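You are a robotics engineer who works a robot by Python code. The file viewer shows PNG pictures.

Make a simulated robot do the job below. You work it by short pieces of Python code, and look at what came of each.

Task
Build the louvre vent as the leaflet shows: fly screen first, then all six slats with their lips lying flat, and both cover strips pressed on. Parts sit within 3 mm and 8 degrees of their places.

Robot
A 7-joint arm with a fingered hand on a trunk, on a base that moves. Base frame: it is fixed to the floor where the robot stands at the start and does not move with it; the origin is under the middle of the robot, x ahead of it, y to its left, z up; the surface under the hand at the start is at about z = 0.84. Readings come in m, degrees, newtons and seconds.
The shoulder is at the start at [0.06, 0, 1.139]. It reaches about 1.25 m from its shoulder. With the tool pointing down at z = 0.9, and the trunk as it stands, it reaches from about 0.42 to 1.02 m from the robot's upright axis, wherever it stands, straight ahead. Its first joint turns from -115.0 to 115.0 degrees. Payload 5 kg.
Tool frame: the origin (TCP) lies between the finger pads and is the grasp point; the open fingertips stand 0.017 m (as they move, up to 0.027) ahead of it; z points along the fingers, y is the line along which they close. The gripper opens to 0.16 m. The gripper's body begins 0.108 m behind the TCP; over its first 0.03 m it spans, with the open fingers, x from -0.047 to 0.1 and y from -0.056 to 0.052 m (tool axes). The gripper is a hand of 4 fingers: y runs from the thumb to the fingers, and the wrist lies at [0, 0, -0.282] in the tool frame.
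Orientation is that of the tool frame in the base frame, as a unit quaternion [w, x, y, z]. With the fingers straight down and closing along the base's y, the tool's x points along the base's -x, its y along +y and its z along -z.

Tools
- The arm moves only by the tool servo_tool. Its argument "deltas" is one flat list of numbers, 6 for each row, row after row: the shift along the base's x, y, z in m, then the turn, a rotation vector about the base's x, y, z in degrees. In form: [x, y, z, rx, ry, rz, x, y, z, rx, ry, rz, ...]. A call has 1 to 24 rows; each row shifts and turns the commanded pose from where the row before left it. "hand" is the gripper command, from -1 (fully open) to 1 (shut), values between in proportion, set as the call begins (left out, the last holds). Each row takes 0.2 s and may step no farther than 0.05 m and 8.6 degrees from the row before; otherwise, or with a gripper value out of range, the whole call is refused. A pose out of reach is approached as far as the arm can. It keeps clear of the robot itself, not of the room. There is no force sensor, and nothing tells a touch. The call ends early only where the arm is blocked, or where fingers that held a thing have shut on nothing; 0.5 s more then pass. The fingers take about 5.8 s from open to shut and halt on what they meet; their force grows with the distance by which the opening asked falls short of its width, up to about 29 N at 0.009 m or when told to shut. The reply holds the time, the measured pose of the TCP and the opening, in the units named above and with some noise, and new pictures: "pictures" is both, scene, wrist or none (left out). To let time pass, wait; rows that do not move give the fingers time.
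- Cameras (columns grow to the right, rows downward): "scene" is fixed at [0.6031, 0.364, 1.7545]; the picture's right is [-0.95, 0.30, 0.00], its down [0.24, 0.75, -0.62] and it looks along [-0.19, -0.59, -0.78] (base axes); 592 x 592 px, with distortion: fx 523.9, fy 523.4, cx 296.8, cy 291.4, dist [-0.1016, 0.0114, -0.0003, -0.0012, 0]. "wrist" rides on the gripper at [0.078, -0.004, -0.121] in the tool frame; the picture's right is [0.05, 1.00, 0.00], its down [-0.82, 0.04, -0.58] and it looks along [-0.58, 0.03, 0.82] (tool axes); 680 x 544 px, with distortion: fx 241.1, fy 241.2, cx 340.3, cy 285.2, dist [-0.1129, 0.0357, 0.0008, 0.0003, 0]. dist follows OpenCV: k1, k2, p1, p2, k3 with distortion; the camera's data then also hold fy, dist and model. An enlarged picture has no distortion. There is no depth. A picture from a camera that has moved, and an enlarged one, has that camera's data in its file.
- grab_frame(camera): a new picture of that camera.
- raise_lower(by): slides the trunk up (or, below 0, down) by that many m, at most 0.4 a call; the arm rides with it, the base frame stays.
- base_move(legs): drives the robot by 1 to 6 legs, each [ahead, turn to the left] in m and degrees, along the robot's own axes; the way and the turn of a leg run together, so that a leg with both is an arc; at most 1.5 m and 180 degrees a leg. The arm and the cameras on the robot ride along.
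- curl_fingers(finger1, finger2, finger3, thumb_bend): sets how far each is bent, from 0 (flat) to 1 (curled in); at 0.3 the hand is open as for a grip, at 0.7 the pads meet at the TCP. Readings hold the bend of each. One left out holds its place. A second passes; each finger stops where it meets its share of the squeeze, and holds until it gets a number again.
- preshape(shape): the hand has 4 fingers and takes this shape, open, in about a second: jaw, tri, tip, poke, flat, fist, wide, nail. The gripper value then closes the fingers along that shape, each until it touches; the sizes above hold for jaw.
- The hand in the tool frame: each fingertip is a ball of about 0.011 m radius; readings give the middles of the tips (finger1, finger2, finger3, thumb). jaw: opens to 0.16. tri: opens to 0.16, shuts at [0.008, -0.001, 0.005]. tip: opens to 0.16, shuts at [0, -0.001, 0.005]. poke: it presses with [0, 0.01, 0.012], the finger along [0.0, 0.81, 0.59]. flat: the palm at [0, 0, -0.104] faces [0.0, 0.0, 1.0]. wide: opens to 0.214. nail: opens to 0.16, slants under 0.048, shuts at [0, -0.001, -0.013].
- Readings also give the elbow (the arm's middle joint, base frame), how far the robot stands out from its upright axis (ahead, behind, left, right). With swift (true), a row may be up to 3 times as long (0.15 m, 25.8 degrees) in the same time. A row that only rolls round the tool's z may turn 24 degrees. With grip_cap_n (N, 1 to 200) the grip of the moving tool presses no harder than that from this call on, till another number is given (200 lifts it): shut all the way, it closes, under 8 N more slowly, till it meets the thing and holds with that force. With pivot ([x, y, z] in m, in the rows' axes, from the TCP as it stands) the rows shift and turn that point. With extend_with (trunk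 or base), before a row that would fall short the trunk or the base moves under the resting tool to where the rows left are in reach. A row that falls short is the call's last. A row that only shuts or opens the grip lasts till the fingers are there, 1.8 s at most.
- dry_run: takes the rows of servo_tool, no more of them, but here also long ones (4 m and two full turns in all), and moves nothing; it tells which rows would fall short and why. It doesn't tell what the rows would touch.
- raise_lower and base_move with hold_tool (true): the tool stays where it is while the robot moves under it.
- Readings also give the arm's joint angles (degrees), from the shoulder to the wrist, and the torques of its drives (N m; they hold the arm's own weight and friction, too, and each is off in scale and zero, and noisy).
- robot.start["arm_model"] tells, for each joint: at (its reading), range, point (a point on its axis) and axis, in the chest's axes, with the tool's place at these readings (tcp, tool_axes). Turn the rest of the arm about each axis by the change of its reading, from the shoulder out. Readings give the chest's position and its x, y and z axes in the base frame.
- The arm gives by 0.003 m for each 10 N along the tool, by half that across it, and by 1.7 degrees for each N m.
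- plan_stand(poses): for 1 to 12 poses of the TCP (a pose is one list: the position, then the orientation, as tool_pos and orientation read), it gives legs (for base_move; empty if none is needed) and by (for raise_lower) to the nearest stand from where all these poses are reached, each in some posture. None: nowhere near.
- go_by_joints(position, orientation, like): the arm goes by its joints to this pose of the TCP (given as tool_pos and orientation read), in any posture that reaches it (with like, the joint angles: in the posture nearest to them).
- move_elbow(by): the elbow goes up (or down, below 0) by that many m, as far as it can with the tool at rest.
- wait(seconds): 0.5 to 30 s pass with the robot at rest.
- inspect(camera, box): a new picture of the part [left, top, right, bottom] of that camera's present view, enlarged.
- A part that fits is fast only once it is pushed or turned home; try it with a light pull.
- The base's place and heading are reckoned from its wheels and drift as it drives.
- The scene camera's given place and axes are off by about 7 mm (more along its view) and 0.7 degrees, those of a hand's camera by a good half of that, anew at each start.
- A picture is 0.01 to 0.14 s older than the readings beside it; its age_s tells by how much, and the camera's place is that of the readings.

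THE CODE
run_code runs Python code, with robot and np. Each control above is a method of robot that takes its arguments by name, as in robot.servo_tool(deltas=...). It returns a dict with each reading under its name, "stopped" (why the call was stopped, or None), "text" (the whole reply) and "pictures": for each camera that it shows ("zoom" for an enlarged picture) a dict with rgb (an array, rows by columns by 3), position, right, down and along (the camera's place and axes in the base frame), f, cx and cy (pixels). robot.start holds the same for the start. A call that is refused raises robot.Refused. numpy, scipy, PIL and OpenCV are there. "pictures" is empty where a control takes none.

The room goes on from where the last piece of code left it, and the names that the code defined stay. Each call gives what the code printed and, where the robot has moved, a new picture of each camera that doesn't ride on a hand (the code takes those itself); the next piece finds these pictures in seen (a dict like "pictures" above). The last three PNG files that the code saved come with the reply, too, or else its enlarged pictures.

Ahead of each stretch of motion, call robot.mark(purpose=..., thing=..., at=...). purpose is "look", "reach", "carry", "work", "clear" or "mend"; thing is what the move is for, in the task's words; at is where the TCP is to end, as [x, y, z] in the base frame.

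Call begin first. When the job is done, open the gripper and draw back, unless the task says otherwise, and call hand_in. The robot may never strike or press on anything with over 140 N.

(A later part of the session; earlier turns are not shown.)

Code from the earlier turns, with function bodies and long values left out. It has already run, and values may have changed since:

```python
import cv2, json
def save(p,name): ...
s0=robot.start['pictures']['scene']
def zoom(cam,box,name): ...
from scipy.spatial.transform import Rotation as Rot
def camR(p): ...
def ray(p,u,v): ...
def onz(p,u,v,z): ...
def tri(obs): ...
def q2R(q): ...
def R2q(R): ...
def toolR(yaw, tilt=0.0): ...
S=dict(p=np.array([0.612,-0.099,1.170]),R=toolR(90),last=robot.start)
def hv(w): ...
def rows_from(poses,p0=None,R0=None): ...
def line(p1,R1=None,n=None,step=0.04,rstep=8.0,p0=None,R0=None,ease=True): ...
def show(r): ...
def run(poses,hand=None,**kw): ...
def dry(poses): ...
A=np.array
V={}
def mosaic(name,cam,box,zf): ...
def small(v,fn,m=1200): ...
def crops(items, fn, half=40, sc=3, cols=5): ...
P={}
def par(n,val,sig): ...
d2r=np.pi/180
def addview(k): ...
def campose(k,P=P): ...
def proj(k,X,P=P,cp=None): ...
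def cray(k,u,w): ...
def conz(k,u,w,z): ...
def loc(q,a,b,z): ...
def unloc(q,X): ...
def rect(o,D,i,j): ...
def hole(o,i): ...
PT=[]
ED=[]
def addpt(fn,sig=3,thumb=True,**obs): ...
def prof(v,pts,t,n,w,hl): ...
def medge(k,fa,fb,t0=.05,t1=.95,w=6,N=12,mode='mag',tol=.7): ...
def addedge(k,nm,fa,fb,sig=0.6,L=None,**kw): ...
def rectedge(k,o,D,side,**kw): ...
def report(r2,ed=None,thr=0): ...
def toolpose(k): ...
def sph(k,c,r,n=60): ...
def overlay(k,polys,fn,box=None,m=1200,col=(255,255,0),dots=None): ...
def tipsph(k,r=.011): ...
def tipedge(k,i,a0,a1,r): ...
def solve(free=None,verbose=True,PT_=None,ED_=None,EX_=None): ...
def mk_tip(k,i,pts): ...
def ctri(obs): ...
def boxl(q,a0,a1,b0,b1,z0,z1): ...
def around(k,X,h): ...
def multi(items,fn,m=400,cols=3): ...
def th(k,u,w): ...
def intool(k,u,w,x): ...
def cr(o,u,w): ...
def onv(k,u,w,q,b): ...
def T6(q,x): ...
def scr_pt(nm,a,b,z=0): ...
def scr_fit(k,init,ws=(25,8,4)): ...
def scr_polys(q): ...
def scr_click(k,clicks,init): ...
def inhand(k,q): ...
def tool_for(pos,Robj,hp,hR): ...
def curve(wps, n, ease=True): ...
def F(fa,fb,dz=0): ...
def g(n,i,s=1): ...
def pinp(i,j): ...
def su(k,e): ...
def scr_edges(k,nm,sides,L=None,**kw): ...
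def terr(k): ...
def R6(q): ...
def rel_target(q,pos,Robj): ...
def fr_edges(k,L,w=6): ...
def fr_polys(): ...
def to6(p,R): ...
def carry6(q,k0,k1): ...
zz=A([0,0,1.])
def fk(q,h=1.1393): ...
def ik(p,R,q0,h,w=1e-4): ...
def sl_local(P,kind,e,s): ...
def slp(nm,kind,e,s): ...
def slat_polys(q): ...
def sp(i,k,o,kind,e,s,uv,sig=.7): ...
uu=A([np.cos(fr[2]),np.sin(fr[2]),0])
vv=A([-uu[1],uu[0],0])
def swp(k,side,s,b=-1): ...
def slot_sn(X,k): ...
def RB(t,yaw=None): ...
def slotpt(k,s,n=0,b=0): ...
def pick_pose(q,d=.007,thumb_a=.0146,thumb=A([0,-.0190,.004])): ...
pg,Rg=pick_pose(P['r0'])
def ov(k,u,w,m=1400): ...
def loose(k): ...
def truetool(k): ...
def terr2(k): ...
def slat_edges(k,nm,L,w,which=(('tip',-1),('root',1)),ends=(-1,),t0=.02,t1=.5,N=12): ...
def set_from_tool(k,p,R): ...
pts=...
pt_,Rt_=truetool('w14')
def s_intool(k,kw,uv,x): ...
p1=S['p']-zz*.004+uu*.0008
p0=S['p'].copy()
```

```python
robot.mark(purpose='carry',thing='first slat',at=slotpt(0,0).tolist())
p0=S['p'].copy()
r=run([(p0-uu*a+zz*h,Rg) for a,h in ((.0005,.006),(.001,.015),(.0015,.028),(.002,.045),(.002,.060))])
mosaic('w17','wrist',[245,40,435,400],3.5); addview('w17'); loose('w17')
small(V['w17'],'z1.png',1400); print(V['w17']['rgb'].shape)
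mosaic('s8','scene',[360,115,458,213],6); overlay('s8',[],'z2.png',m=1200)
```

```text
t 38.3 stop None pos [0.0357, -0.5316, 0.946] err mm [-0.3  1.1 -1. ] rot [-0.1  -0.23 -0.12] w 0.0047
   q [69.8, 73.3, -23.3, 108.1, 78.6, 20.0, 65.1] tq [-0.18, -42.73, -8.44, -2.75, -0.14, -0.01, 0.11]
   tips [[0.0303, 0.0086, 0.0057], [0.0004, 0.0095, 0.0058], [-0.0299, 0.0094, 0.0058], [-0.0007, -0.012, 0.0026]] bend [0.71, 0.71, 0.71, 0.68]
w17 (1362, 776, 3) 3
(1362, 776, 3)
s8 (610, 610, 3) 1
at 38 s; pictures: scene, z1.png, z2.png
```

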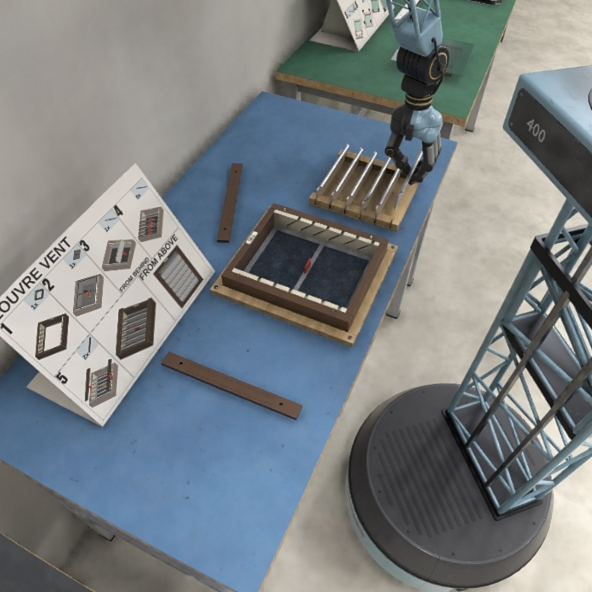

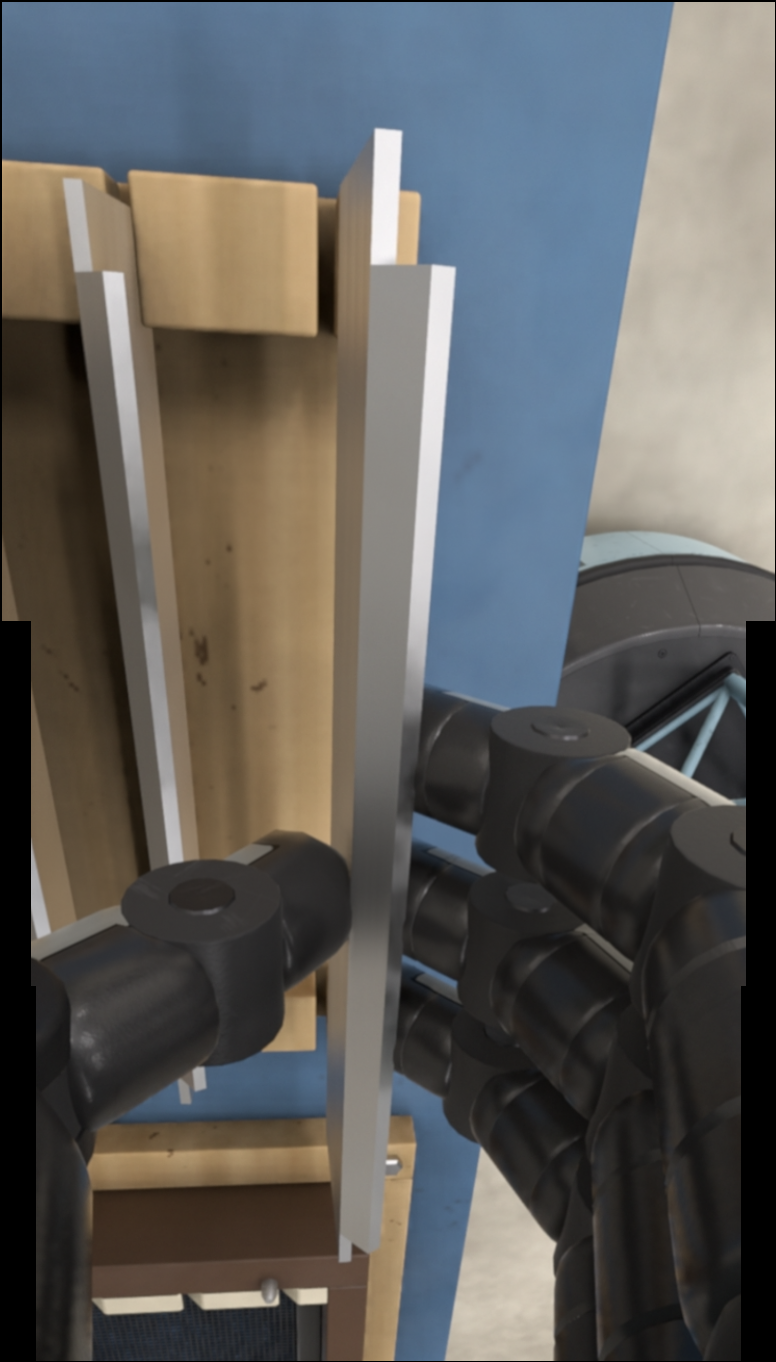

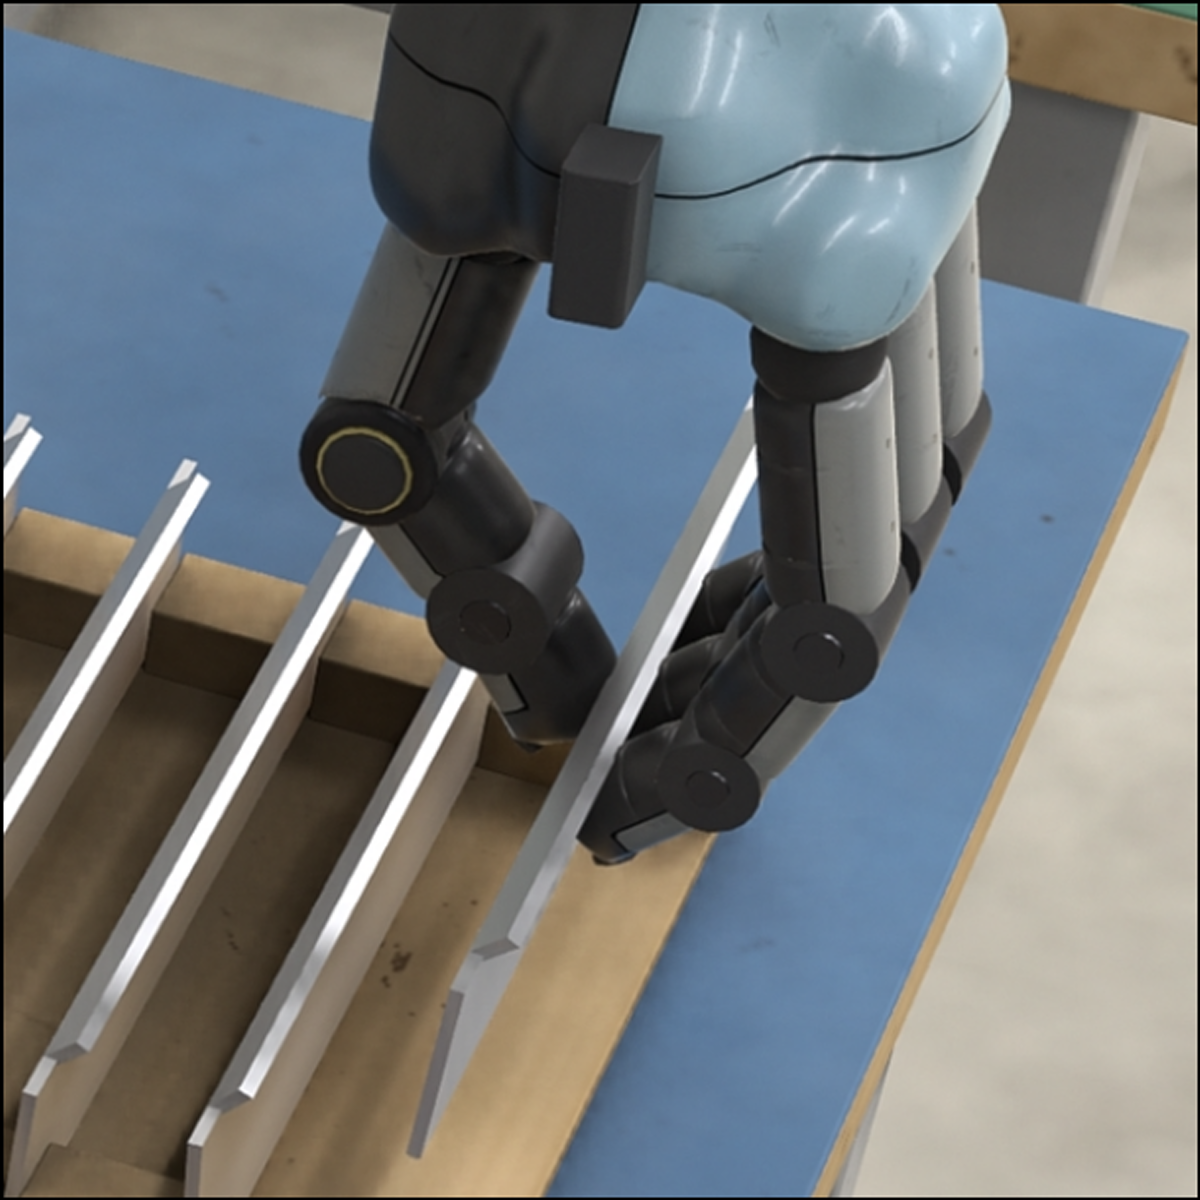

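```python
par('h17',P['r0']+A([0,0,.057,0,0,-.05]),1)
ptsH=[('w17',slp('h17',kind,e,s),A(uv,float),sg) for kind,e,s,uv,sg in [('top',-1,1,(375,128),1),('top',-1,-1,(402,130),1),('tip',-1,1,(431,265),1),('tip',-1,-1,(456,267),1),('root',-1,1,(371,265),1),('bot',-1,1,(339,185),3),('top',1,1,(339,1261),1),('top',1,-1,(351,1262),1),('tip',1,1,(369,1253),1),('tip',1,-1,(379,1249),1)]]
ptsH+=[('s8',slp('h17',kind,1,s),ov('s8',*uv,m=1200),1) for kind,s,uv in [('top',1,(449,990)),('top',-1,(464,994)),('bot',1,(406,1152)),('bot',-1,(421,1158)),('tip',1,(505,936)),('tip',-1,(519,949))]]
ptsH+=[('w17',F(g('frI',0,-1),g('frI',2,-1)),A([327,1288.]),1.5),('w17',rect('fr','frD',-1,-1),A([368,1256.]),3)]
r1,r2=solve(['h17','n_w17'],2,ptsH,[],[]); print(np.round(r1,1).T)
L=[]; slat_edges('w17','h17',L,4,which=(('tip',-1),('tip',1),('root',1),('bot',1)),ends=(),t1=.98,N=24)
PT.extend(ptsH); ED.extend(L)
PT.extend([('w13',slp(n,kind,e,s),ov('w13',*uv),2) for n,kind,e,s,uv in [('r0','top',-1,1,(693,151)),('r0','top',-1,-1,(711,152)),('r0','tip',-1,-1,(744,235)),('r1','top',-1,1,(467,135)),('r1','top',-1,-1,(485,136)),('r1','tip',-1,-1,(528,223)),('r2','top',-1,1,(227,119)),('r2','tip',-1,-1,(295,209)),('r3','tip',-1,-1,(48,194)),('r0','tip',1,-1,(714,909)),('r1','tip',1,-1,(599,913))]]+[('w13',F(g('frI',0,-1),g('frI',2,-1)),ov('w13',689,1066),2)])
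loose('w12'); fr_edges('w12',ED); rectedge('w12','fr','frD','-v',t0=.43,t1=.66,w=5)
r1,r2=solve(); report(r2,thr=1.2); terr2('w17'); terr2('w13'); terr2('w12')
def inhand2(k,q):
    p,R=truetool(k); hp=R.inv().apply(q[:3]-p); hR=R.inv()*R6(q); c=hR.apply([0,0,1]); b=hR.apply([0,1,0])
    print('in hand mm',(hp*1e3).round(1),'g',np.degrees(np.arctan2(c[1],-c[2])).round(2),'long axis dev deg',np.degrees(b[1:]).round(2))
    print('  tips in slat frame',[(hR.inv().apply(t-hp)*1e3).round(1).tolist() for t in V[k]['tips']]); return hp,hR
hp,hR=inhand2('w17',P['h17'])
overlay('w17',slat_polys(P['h17']),'z1.png',m=1362,dots=np.concatenate([e[3] for e in L]))
```

```text
h17 [ 0.0361 -0.5337  0.9497 -0.7201 -0.0109 -0.0432] +- [0.0005 0.0006 0.0009 0.0041 0.0053 0.0062]
n_w17 [-0.003   0.0003 -0.0021  0.0029 -0.     -0.0009] +- [0.0009 0.0016 0.0004 0.0044 0.0037 0.0048]
cost 23.1 n 48
[[-2.   0.   3.1 -4.3  2.8  0.1 -0.3  0.3  0.3 -0.8 -0.1  0.4 -0.3  0.   1.3 -0.8  0.4  0.5]
 [-0.4  0.2 -0.1  0.5 -0.  -0.6  1.  -1.1  2.4 -2.  -0.7 -0.1  1.2  0.9 -0.2 -0.6  0.1 -0.1]]
scene [ 0.0023 -0.0014  0.0036 -0.0014 -0.0056 -0.0148] +- [0.0012 0.0011 0.0008 0.0009 0.0011 0.0008]
wrist [ 0.005   0.0007 -0.0154  0.0022 -0.0003  0.0043] +- [0.0003 0.0003 0.0005 0.0006 0.0008 0.001 ]
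scr [ 0.7     0.0005 -0.7476] +- [0.0003 0.0003 0.0011]
scrD [0.1307 0.0966 0.8434] +- [0.0001 0.0001 0.0005]
st1 [ 0.5804 -0.1424 -0.7015] +- [0.0003 0.0003 0.0014]
st2 [ 0.4656 -0.6645 -1.9077] +- [0.0006 0.0008 0.0016]
stD [0.1478 0.0151 0.8478 0.1101] +- [0.0002 0.0001 0.0005 0.0004]
fr [ 0.3479 -0.381  -0.7211] +- [0.0004 0.0004 0.0011]
frD [0.1477 0.1279 0.8886] +- [0.0002 0.0002 0.0005]
rad [0.01   0.0124] +- [0.0002 0.0003]
scr2 [ 0.6301  0.0634 -0.7458] +- [0.0004 0.0004 0.0013]
frI [0.132  0.0977 0.1081] +- [0.0002 0.0002 0.0001]
pin [0.1099 0.1132 0.0077] +- [0.0002 0.0002 0.0003]
slot [0.0719 0.0369 0.008 ] +- [0.0003 0.0001 0.0003]
h8 [ 0.3525 -0.375   0.9141 -0.7201  0.0014 -0.0033] +- [0.0004 0.0004 0.0005 0.0012 0.0013 0.0017]
slD [ 0.1071  0.0444  0.0018  0.0953  0.0102  0.6562 -0.0001 -0.0022] +- [0.0002 0.0003 0.     0.0002 0.0002 0.0211 0.0001 0.0003]
r0 [ 0.0374 -0.5348  0.8907 -0.7213 -0.     -0.0321] +- [0.0007 0.0008 0.0007 0.0013 0.0005 0.0081]
r1 [ 0.0675 -0.5612  0.8907 -0.7213 -0.0001 -0.0358] +- [0.0007 0.0008 0.0007 0.0013 0.0005 0.0062]
r2 [ 0.0976 -0.5874  0.8907 -0.7209 -0.     -0.0326] +- [0.0007 0.0008 0.0007 0.0015 0.0005 0.0069]
r3 [ 0.1278 -0.6139  0.8907 -0.7195  0.     -0.0308] +- [0.0007 0.0008 0.0007 0.0019 0.0005 0.0099]
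r4 [ 0.158  -0.64    0.8907 -0.7192  0.0001 -0.0311] +- [0.0007 0.0009 0.0007 0.0022 0.0005 0.0114]
r5 [ 0.1879 -0.6666  0.8907 -0.7197 -0.     -0.0391] +- [0.0007 0.0009 0.0007 0.0022 0.0005 0.0091]
sw [0.069  0.8029 0.0019] +- [0.01  0.1   0.001]
h17 [ 0.0362 -0.5332  0.9498 -0.7208 -0.0133 -0.0412] +- [0.0007 0.0009 0.001  0.0041 0.006  0.0046]
cost 207.0 n 1875
w8 h8-v 12 ends -0.3 1.3 mean 0.4
w17 h17tip-1 24 ends -1.3 -0.9 mean -1.2
w17 h17tip1 24 ends 1.6 0.6 mean 0.9
w17 vis-cmd (u,v,z) mm [ 0.3 -1.   0.5] [-0.04 -0.27 -0.  ] read-cmd [-0.9  0.6 -1. ] cam-cmd [-2.4 -0.3 -0.3]
w13 vis-cmd (u,v,z) mm [ 0.3 -2.  -0.1] [ 0.14 -0.19 -0.17] read-cmd [-1.5 -1.7  0.9] cam-cmd [-2.6 -2.8  0.7]
w12 vis-cmd (u,v,z) mm [-0.1  0.5  0.1] [-0.13 -0.09  0.18] read-cmd [ 0.2  0.9 -1. ] cam-cmd [-0.2 -0.1  1.5]
in hand mm [-0.7 -0.1 -2.3] g 6.95 long axis dev deg [-0.05  0.72]
  tips in slat frame [[-9.6, -30.9, -7.3], [-10.5, -1.0, -6.9], [-10.4, 29.3, -6.5], [11.3, 0.1, -6.3]]
at 38 s; pictures: z1.png
```

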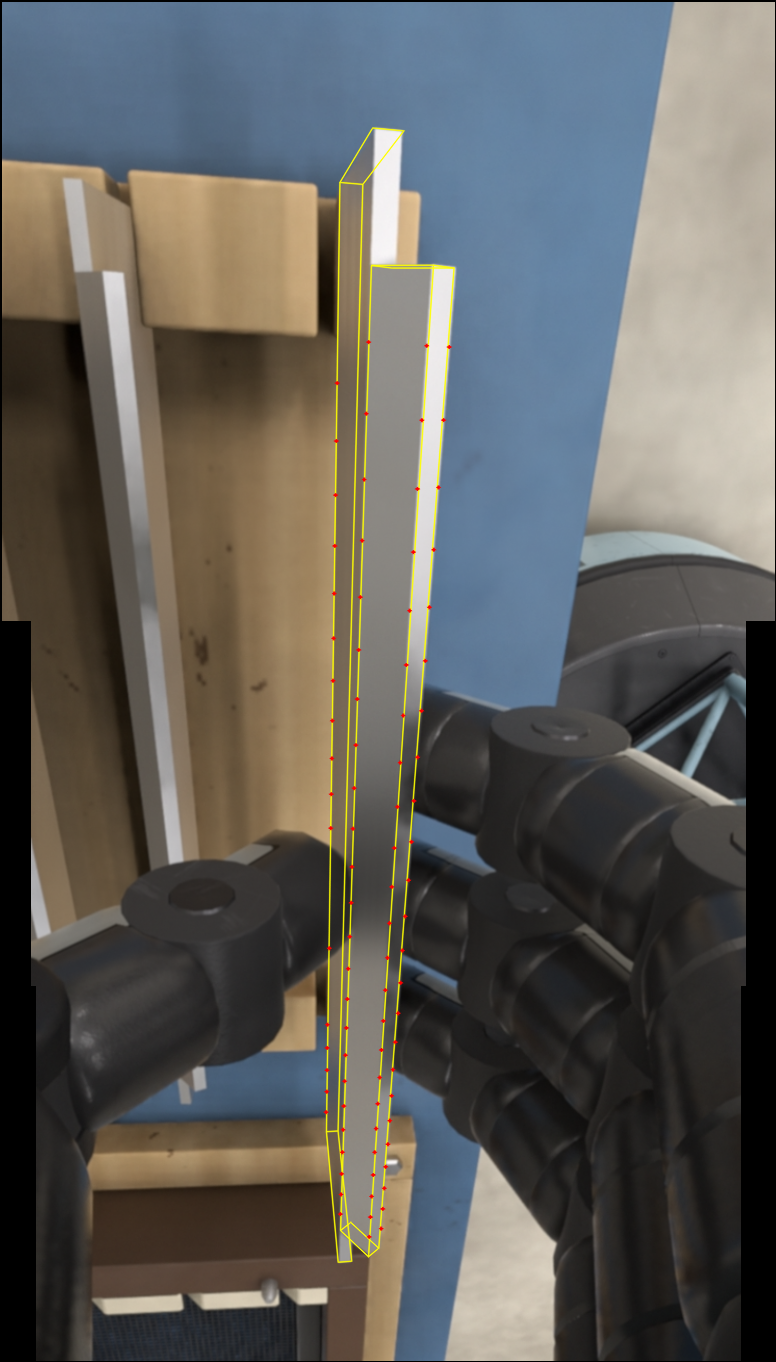

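```python
par('slD',[.1071,.0444,.0015,.0953,-.0049,.007,-.0077,.0048,-.0008],[.01,.01,.0003,.01,.002,.002,.002,.002,.002])
def sl_local(P,kind,e,s):
    L,H,t,Ll,a1,c1,a2,c2,c0=P['slD']
    if kind=='top': return A([s*t,e*L,0])
    if kind=='bot': return A([s*t,e*L,-H])
    if kind=='root': return A([s*t,e*Ll,c0 if s>0 else c0-.0012])
    return A([a1,e*Ll,c1]) if s>0 else A([a2,e*Ll,c2])
r1,r2=solve(['slD','h17','n_w17','n_w13']+['r%d'%i for i in range(6)])
hp,hR=inhand2('w17',P['h17'])
fr=P['fr']; zf=P['frD'][2]; uu=A([np.cos(fr[2]),np.sin(fr[2]),0]); vv=A([-uu[1],uu[0],0]); yawF=fr[2]/d2r
dd=(uu-zz)/np.sqrt(2); nn=(uu+zz)/np.sqrt(2)
RS=Rot.from_matrix(A([nn,vv,-dd]).T); Hs=P['slD'][1]
def slat_target(k,s,n=0,b=0): return slotpt(k,s-Hs,n,b),RS
ph,Rh=tool_for(*slat_target(0,-.008),hp,hR); p0=S['p'].copy(); R0=S['R']
def mixR(R0,R1,t): return Rot.from_rotvec((R1*R0.inv()).as_rotvec()*t)*R0
pa=ph-dd*.02
path=curve([(np.r_[(p0*.75+pa*.25)[:2],.963],mixR(R0,Rh,.27)),(np.r_[(p0*.25+pa*.75)[:2],.957],mixR(R0,Rh,.8)),(pa,Rh),(ph,Rh)],14)
robot.mark(purpose='carry',thing='first slat',at=(ph+dd*.048).tolist())
dry(path+[(ph+dd*.048,Rh)])
r=run(path)
mosaic('w18','wrist',[150,40,530,420],3.5); addview('w18'); loose('w18')
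set_from_tool('w18',S['p'],S['R']); q18=carry6(P['h17'],'w17','w18')
def mouths(): return [[F(su(k,e),g('frI',1,s))(P),F(su(k,e),g('frI',2,s))(P)] for k in range(6) for e in (0,1) for s in (1,-1)]
overlay('w18',slat_polys(q18)+fr_polys()+mouths(),'z1.png',m=1400)
mosaic('s9','scene',[235,195,333,293],6); overlay('s9',slat_polys(q18),'z2.png',m=1200)
```

```text
slD [ 0.1072  0.0443  0.0015  0.0952 -0.0048  0.0064 -0.0079  0.005   0.0001] +- [0.0001 0.0003 0.     0.0001 0.0001 0.0001 0.0001 0.0001 0.0002]
h17 [ 0.0361 -0.5331  0.9494 -0.722  -0.0089 -0.0457] +- [0.0004 0.0006 0.0009 0.0039 0.0057 0.0044]
r0 [ 0.0375 -0.5346  0.8908 -0.7215  0.     -0.0303] +- [0.0002 0.0003 0.0003 0.0009 0.0005 0.0079]
r1 [ 0.0676 -0.561   0.8908 -0.7215 -0.0001 -0.0361] +- [0.0002 0.0003 0.0003 0.0009 0.0005 0.0053]
r2 [ 0.0977 -0.5873  0.8908 -0.721  -0.     -0.033 ] +- [0.0002 0.0003 0.0003 0.001  0.0005 0.0066]
r3 [ 0.1279 -0.6138  0.8908 -0.7197  0.0001 -0.0319] +- [0.0003 0.0004 0.0003 0.0016 0.0005 0.0096]
r4 [ 0.158  -0.6399  0.8908 -0.7192  0.0001 -0.0318] +- [0.0003 0.0005 0.0003 0.0019 0.0005 0.0111]
r5 [ 0.1879 -0.6665  0.8908 -0.7197 -0.     -0.0392] +- [0.0003 0.0005 0.0003 0.0019 0.0005 0.0087]
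cost 120.6 n 1690
in hand mm [-0.6 -0.  -1.9] g 7.34 long axis dev deg [-0.06  0.45]
  tips in slat frame [[-9.5, -30.8, -6.7], [-10.4, -0.9, -6.4], [-10.3, 29.4, -6.2], [11.3, 0.2, -6.0]]
max row 0.0349 4.02
every row is in reach
fingertips at the last pose, as now bent (base frame): [[0.374, -0.445, 0.88], [0.394, -0.422, 0.88], [0.414, -0.4, 0.881], [0.405, -0.432, 0.896]]
t 44.3 stop None pos [0.3707, -0.4023, 0.9261] err mm [-0.7  0.1  2. ] rot [-0.22  0.06 -0.01] w 0.0039
   q [88.0, 87.2, 22.4, 124.3, -7.2, -56.8, 134.5] tq [1.0, -35.82, 7.0, 3.95, -0.86, -1.02, 0.04]
   tips [[0.0303, 0.0086, 0.0057], [0.0004, 0.0095, 0.0058], [-0.0299, 0.0094, 0.0058], [-0.0007, -0.012, 0.0026]] bend [0.71, 0.71, 0.71, 0.69]
w18 (1456, 1488, 3) 9
s9 (591, 591, 3) 1
at 44 s; pictures: scene, z1.png, z2.png
```

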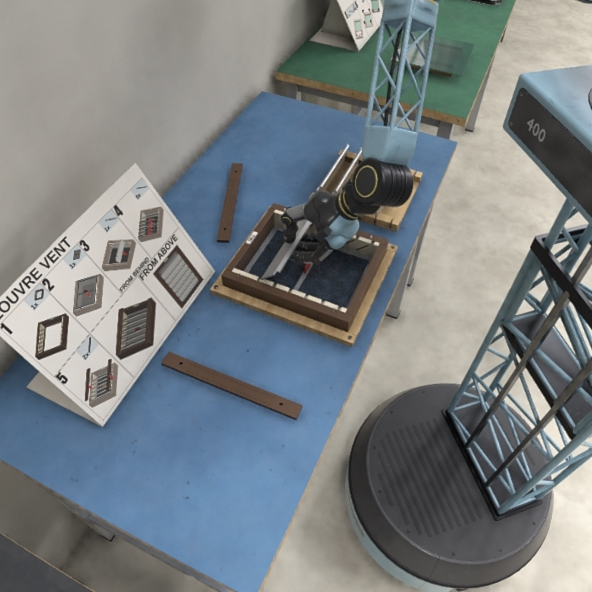

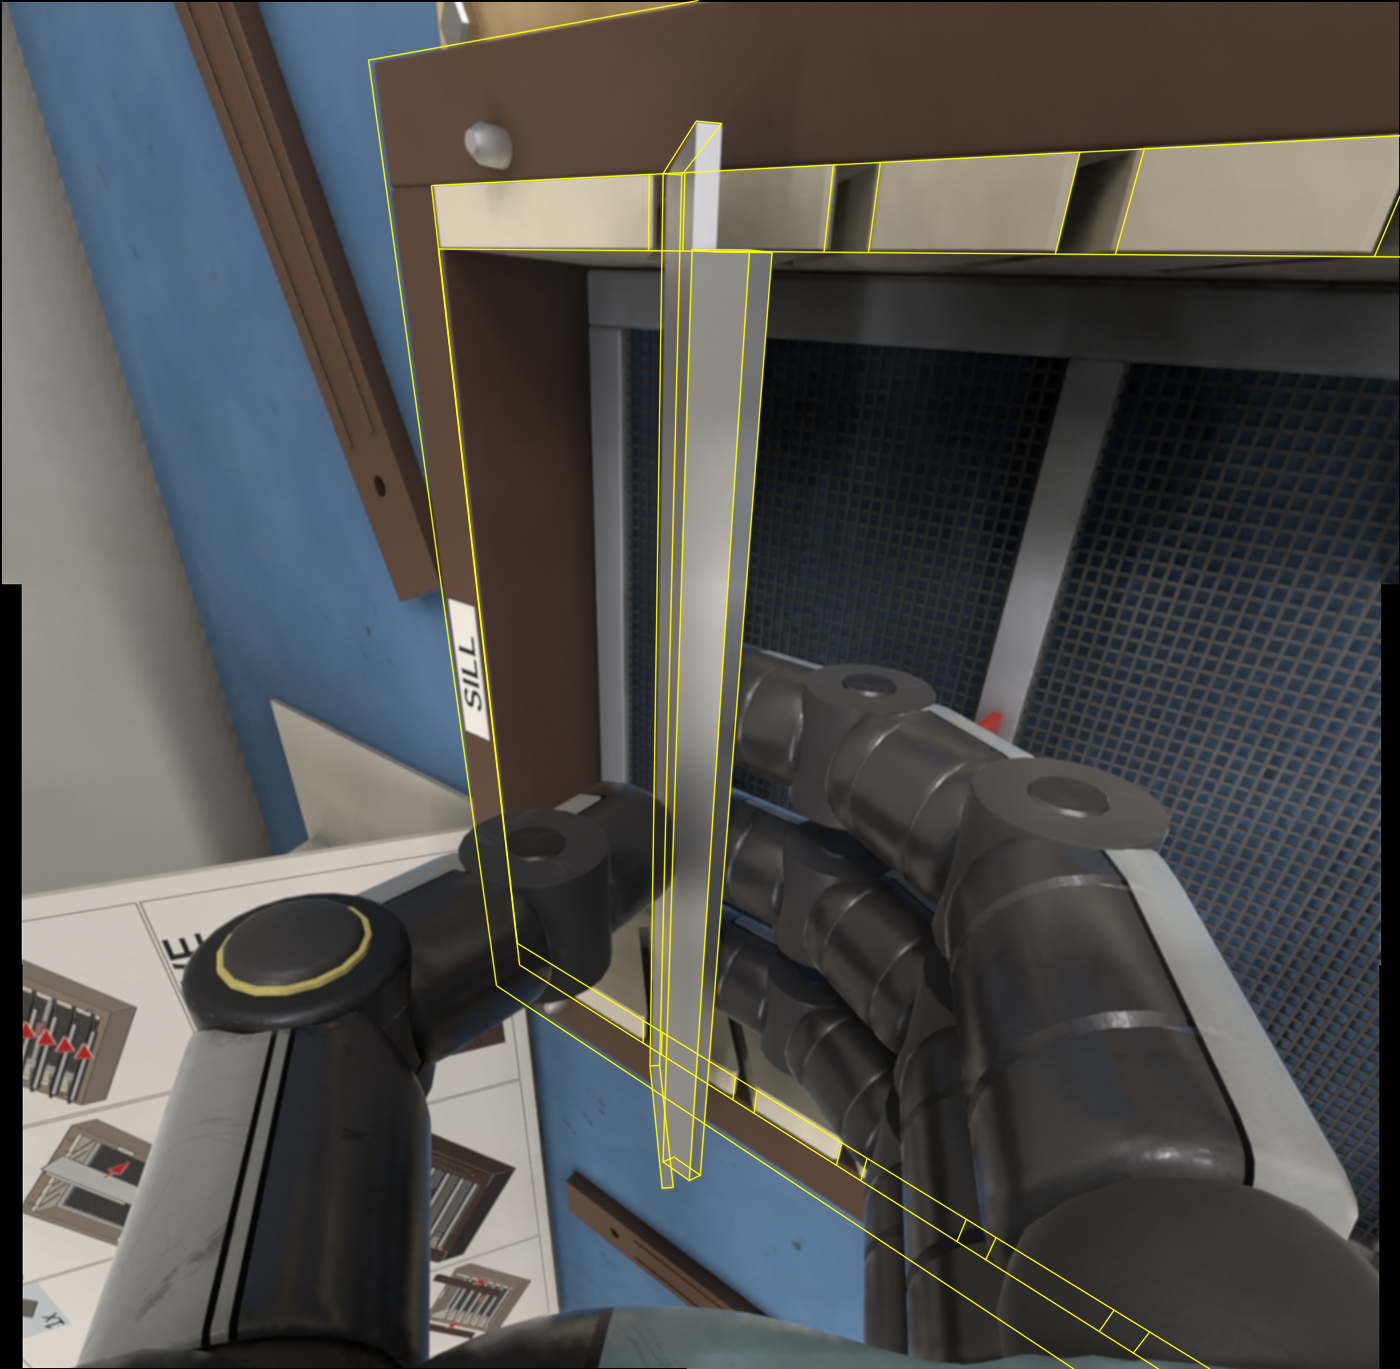

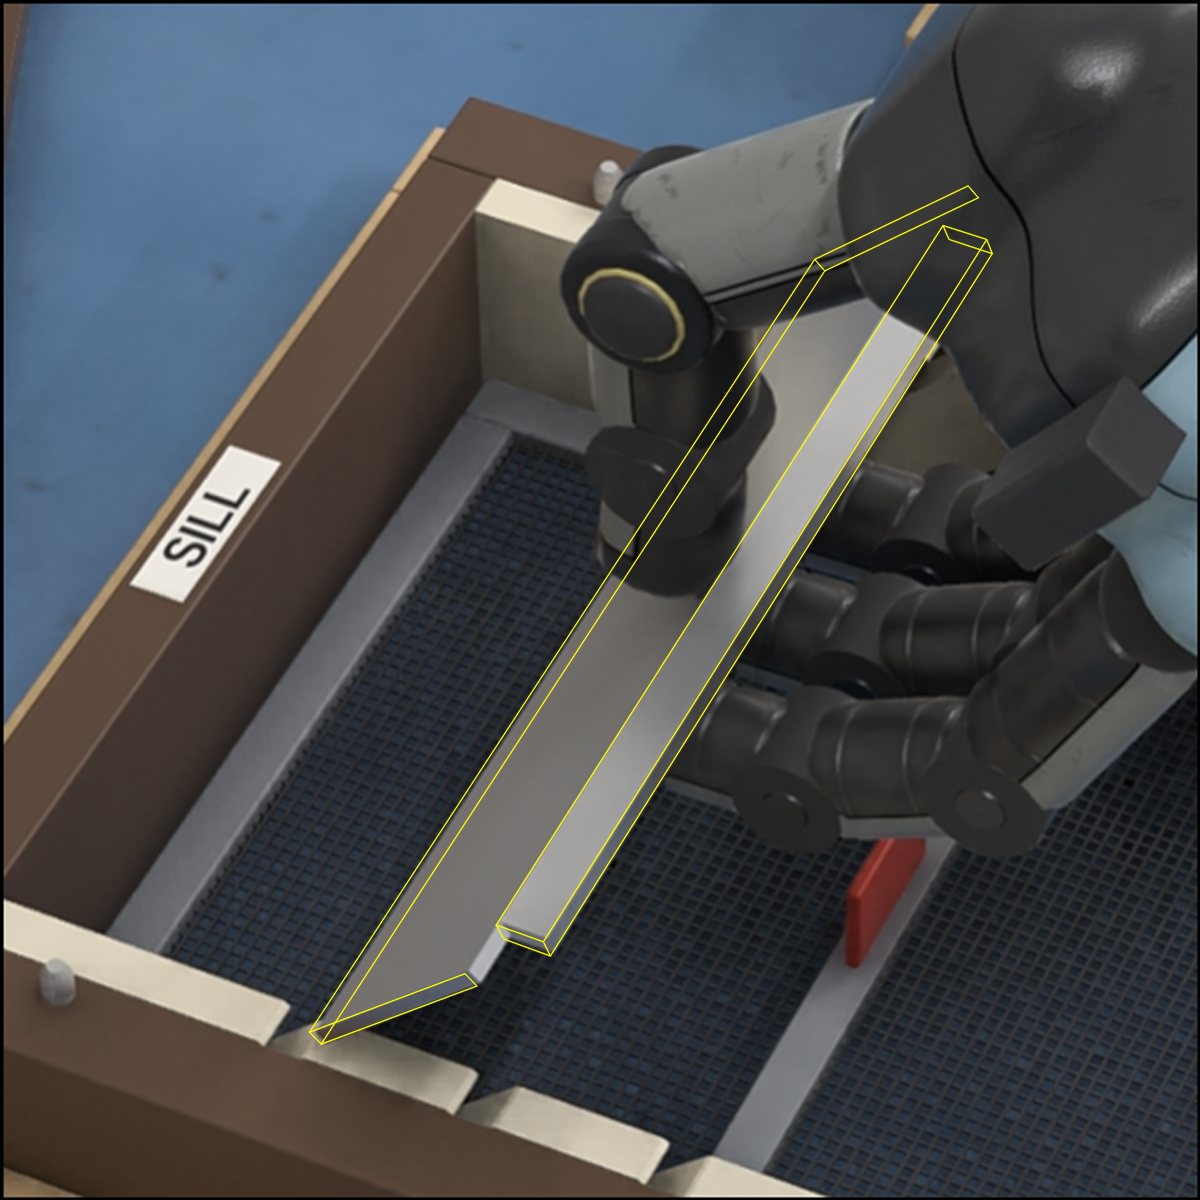

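```python
def locate_fr(k,slot,ws=(8,4),quiet=True):
    for w in ws:
        L=[]
        I0,I1=g('frI',0,-1),g('frI',0)
        addedge(k,'lin-',F(I0,g('frI',2,-1)),F(I1,g('frI',2,-1)),w=w,N=50,L=L,t0=.01,t1=.99)
        addedge(k,'lini-',F(I0,g('frI',1,-1)),F(I1,g('frI',1,-1)),w=w,N=50,L=L,sig=1.2,t0=.01,t1=.99)
        addedge(k,'lin+',F(I0,g('frI',2)),F(I1,g('frI',2)),w=min(w,5),N=60,L=L)
        rectedge(k,'fr','frD','+v',w=min(w,5),N=60,L=L,mode='blue')
        if slot<3: rectedge(k,'fr','frD','+u',w=w,N=20,L=L,mode='blue',t1=.4,sig=1.5)
        for j in range(6):
            if j>slot and j<=slot+2:
                addedge(k,'m%d'%j,F(su(j,1),g('frI',1,-1)),F(su(j,1),g('frI',2,-1)),w=w,N=4,L=L,t0=.15,t1=.85,sig=1.2)
        if slot<3: addedge(k,'le+',F(I1,g('frI',1,-1)),F(I1,g('frI',2,-1)),w=w,N=4,L=L,t0=.15,t1=.85)
        if slot>3: addedge(k,'le-',F(I0,g('frI',1,-1)),F(I0,g('frI',2,-1)),w=w,N=4,L=L,t0=.15,t1=.85)
        r1,r2=solve(['n_'+k],False,[],L,[])
    report(r2,L,thr=1.2 if quiet else 0); terr2(k); return L
def fit_slat(kw,ks,q0,ws=(6,3),quiet=True):
    nm='_h'; par(nm,q0,[.003,.003,.003,.02,.02,.05])
    for w in ws:
        L=[]
        if kw:
            slat_edges(kw,nm,L,w,which=(('tip',-1),('tip',1),('root',1),('bot',1)),ends=(),t1=.98,N=30)
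            for e in (-1,1):
                addedge(kw,'tend%d'%e,slp(nm,'top',e,1),slp(nm,'top',e,-1),L=L,w=w+2,t0=.25,t1=.75,N=3)
                addedge(kw,'lend%d'%e,slp(nm,'root',e,1),slp(nm,'tip',e,1),L=L,w=w+2,t0=.55 if e>0 else .1,t1=.95 if e>0 else .35,N=3)
        if ks:
            for kind,s in (('bot',1),('tip',-1),('tip',1),('root',1)): addedge(ks,kind+str(s),slp(nm,kind,-1,s),slp(nm,kind,1,s),L=L,w=w*.7,t0=.65,t1=.97,N=10,sig=.4)
            for s in (1,-1): addedge(ks,'end%d'%s,slp(nm,'top',1,s),slp(nm,'bot',1,s),L=L,w=w*.55,t0=.1,t1=.6,N=5,sig=.4)
        r1,r2=solve([nm],False,[],L,[])
    report(r2,L,thr=1.2 if quiet else 0); return P.pop(nm),L
def slot_rel(q,k):
    out={}
    for kind in ('bot','top'):
        for e in (-1,1):
            X=T6(q,sl_local(P,kind,e,0))-slotpt(k,0,0,e*P['slD'][0]); out[kind,e]=A([X@dd,X@nn,X@vv])
        print(kind,'s,n,v mm  -v end',(out[kind,-1]*1e3).round(1),' +v end',(out[kind,1]*1e3).round(1))
    print('slope',(90+q[5]/d2r).round(1)); return out
L1=locate_fr('w18',0,quiet=False)
q18,L2=fit_slat('w18','s9',carry6(P['h17'],'w17','w18'),quiet=False); slot_rel(q18,0); hp,hR=inhand2('w18',q18)
overlay('w18',[],'z1.png',m=1400,dots=np.concatenate([e[3] for e in L1+L2 if e[0]=='w18']))
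overlay('s9',slat_polys(q18)+mouths(),'z2.png',m=1000,box=(80,380,330,590),dots=np.concatenate([e[3] for e in L2 if e[0]=='s9']))
overlay('w18',[],'z3.png',m=900,box=(620,100,860,340))
```

```text
cost 7.1 n 141
cost 10.1 n 147
w18 lin- 27 ends -0.6 -0.0 mean -0.3
w18 lini- 28 ends 2.0 0.4 mean 1.5
w18 lin+ 26 ends 0.0 -1.0 mean -0.7
w18 frfrD+v 28 ends 0.5 0.2 mean 0.7
w18 frfrD+u 20 ends -1.9 -1.0 mean -1.5
w18 m1 4 ends -0.1 -0.3 mean -0.1
w18 m2 4 ends 0.1 0.1 mean 0.1
w18 le+ 4 ends -0.2 -0.2 mean -0.2
w18 vis-cmd (u,v,z) mm [-1.2  0.3  1.3] [-0.05 -0.05 -0.04] read-cmd [-0.5 -0.4  2. ] cam-cmd [-1.5  1.7  2.4]
cost 31.2 n 171
cost 29.5 n 176
w18 _htip-1 28 ends 0.2 -1.3 mean -0.8
w18 _htip1 30 ends 0.2 -1.5 mean -0.9
w18 _hroot1 25 ends 1.2 -1.0 mean -0.2
w18 _hbot1 26 ends 0.8 -1.1 mean -0.2
w18 tend-1 3 ends -0.4 -0.4 mean -0.4
w18 lend-1 3 ends 0.4 0.2 mean 0.3
w18 tend1 3 ends 1.0 1.1 mean 1.1
w18 lend1 3 ends -0.2 -0.1 mean -0.2
s9 bot1 10 ends 0.3 -0.2 mean 0.1
s9 tip-1 9 ends 1.0 0.3 mean 0.6
s9 tip1 10 ends 0.7 0.3 mean 0.5
s9 root1 10 ends 1.0 0.7 mean 0.8
s9 end1 5 ends 0.1 -0.1 mean -0.0
s9 end-1 5 ends -0.0 -0.2 mean -0.1
bot s,n,v mm  -v end [-8.6 -0.6  0.5]  +v end [-9.8  0.1  0.5]
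top s,n,v mm  -v end [-52.9  -0.2   0.2]  +v end [-54.1   0.4   0.2]
slope 45.5
in hand mm [-0.5 -0.1 -1.3] g 6.82 long axis dev deg [-0.19  0.03]
  tips in slat frame [[-9.4, -30.8, -6.0], [-10.4, -0.9, -5.9], [-10.4, 29.4, -5.9], [11.3, 0.3, -5.3]]
at 44 s; pictures: z1.png, z2.png, z3.png
```

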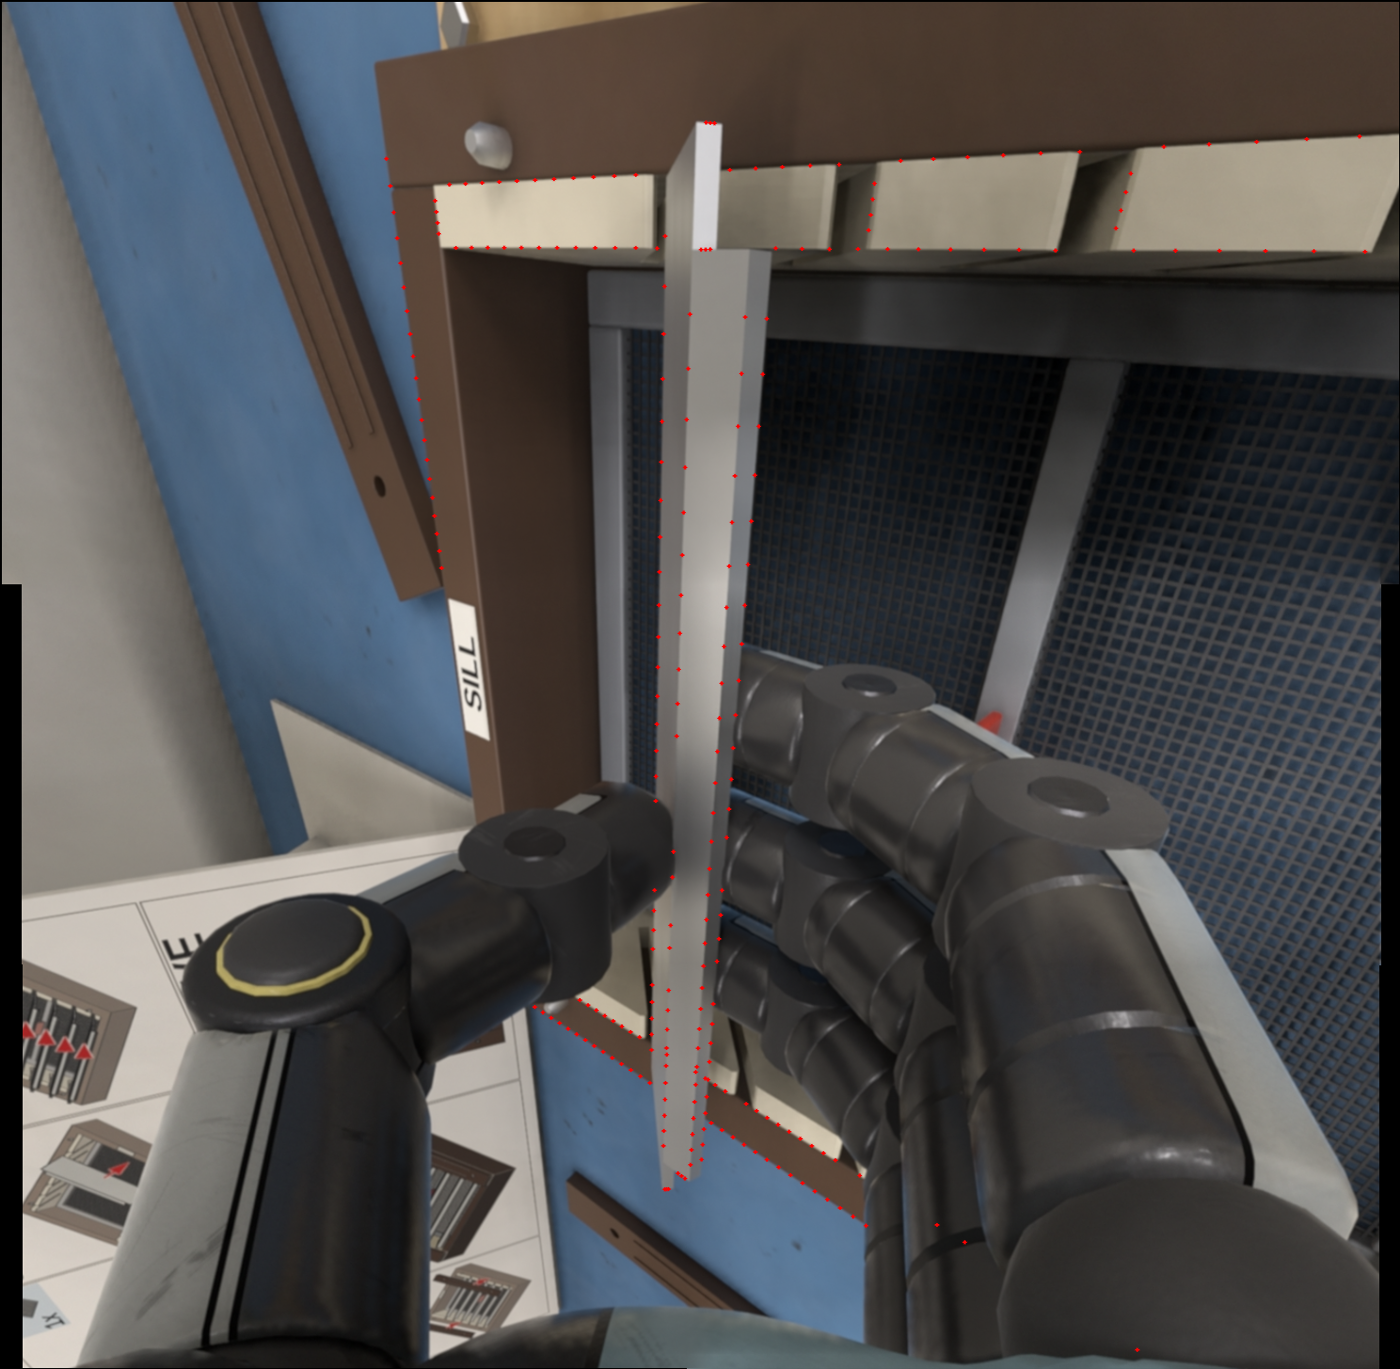

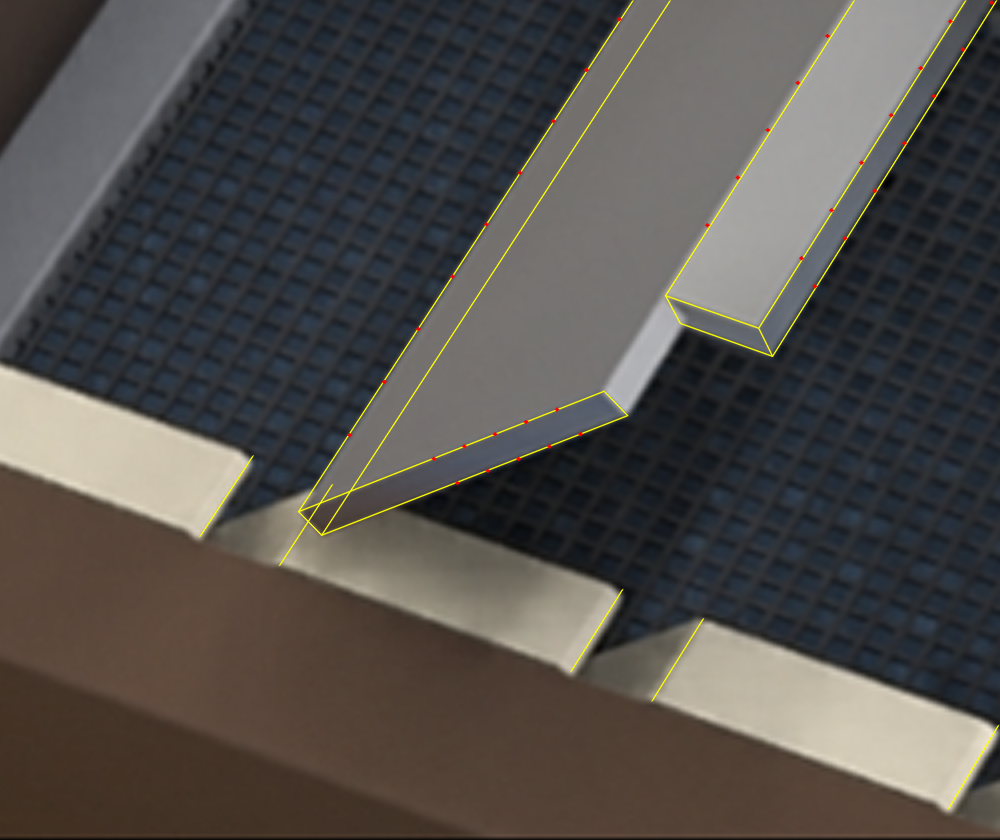

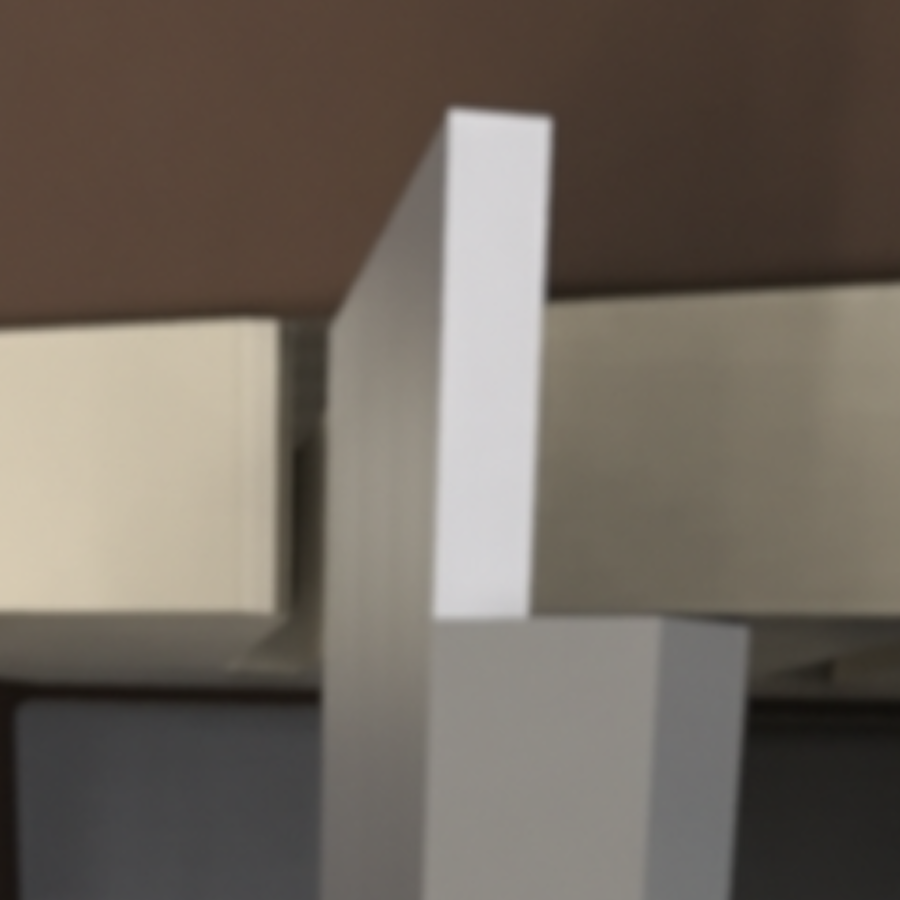

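```python
def ins_path(q,k,ss,n=.0002,b=0):
    return [rel_target(q,*slat_target(k,s,n,b)) for s in ss]
r=run(ins_path(q18,0,[-.006,-.001,.004,.009,.014]))
def look_slot(kw,ks,slot,qprev,kprev,show_=True):
    mosaic(kw,'wrist',[150,40,530,420],3.5); addview(kw); loose(kw)
    pp,Rp=truetool(kprev); vp=V[kprev]
    set_from_tool(kw,S['p']+(pp-vp['cp']),Rp*vp['cR'].inv()*S['R'])
    L1=locate_fr(kw,slot,ws=(10,6,4)); q=carry6(qprev,kprev,kw)
    if ks:
        c=cv2.projectPoints(((slotpt(slot,-.01,0,.05)-s0['position'])@camR(s0))[None],np.zeros(3),np.zeros(3),A([[s0['f'],0,s0['cx']],[0,s0['fy'],s0['cy']],[0,0,1]]),s0['dist'])[0].ravel()
        mosaic(ks,'scene',[c[0]-49,c[1]-55,c[0]+49,c[1]+43],6)
    q,L2=fit_slat(kw,ks,q); slot_rel(q,slot); h=inhand2(kw,q)
    overlay(kw,slat_polys(q)[:4]+mouths(),'z1.png',m=1100,dots=np.concatenate([e[3] for e in L1+L2 if e[0]==kw]))
    if ks: overlay(ks,slat_polys(q)[:4],'z2.png',m=900,dots=np.concatenate([e[3] for e in L2 if e[0]==ks]))
    return q
q19=look_slot('w19','s10',0,q18,'w18')
```

```text
t 45.7 stop None pos [0.3838, -0.4136, 0.9085] err mm [ 0.2 -0.1  0.7] rot [-0.28 -0.15  0.  ] w 0.0039
   q [87.3, 89.0, 22.7, 120.9, -7.4, -55.9, 134.4] tq [1.06, -37.17, 7.27, 4.12, -0.86, -1.08, 0.0]
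   tips [[0.0303, 0.0086, 0.0057], [0.0004, 0.0095, 0.0058], [-0.0299, 0.0094, 0.0058], [-0.0007, -0.012, 0.0026]] bend [0.71, 0.71, 0.71, 0.69]
w19 (1456, 1488, 3) 9
cost 7.2 n 143
cost 11.9 n 144
cost 11.3 n 146
w19 lini- 27 ends 2.6 0.7 mean 1.7
w19 frfrD+u 19 ends -1.9 -1.3 mean -1.6
w19 vis-cmd (u,v,z) mm [-0.8 -0.6  0.2] [ 0.04 -0.22  0.05] read-cmd [0.3 0.  0.7] cam-cmd [-0.9 -1.1  0.7]
s10 (596, 596, 3) 1
cost 26.9 n 173
cost 24.9 n 180
w19 _htip-1 27 ends 0.4 -1.6 mean -0.8
w19 _htip1 30 ends 0.5 -1.5 mean -0.8
w19 _hroot1 30 ends 1.5 -1.0 mean -0.1
w19 _hbot1 27 ends 0.1 -1.5 mean -0.3
bot s,n,v mm  -v end [15.4 -0.3 -0.8]  +v end [14.7 -0.1 -0.8]
top s,n,v mm  -v end [-28.9  -0.4  -1. ]  +v end [-29.6  -0.2  -1. ]
slope 44.8
in hand mm [-0.4 -0.1 -1.4] g 6.82 long axis dev deg [-0.22 -0.04]
  tips in slat frame [[-9.3, -30.8, -6.0], [-10.4, -0.9, -6.0], [-10.4, 29.4, -6.0], [11.4, 0.3, -5.3]]
at 46 s; pictures: scene, z1.png, z2.png
```

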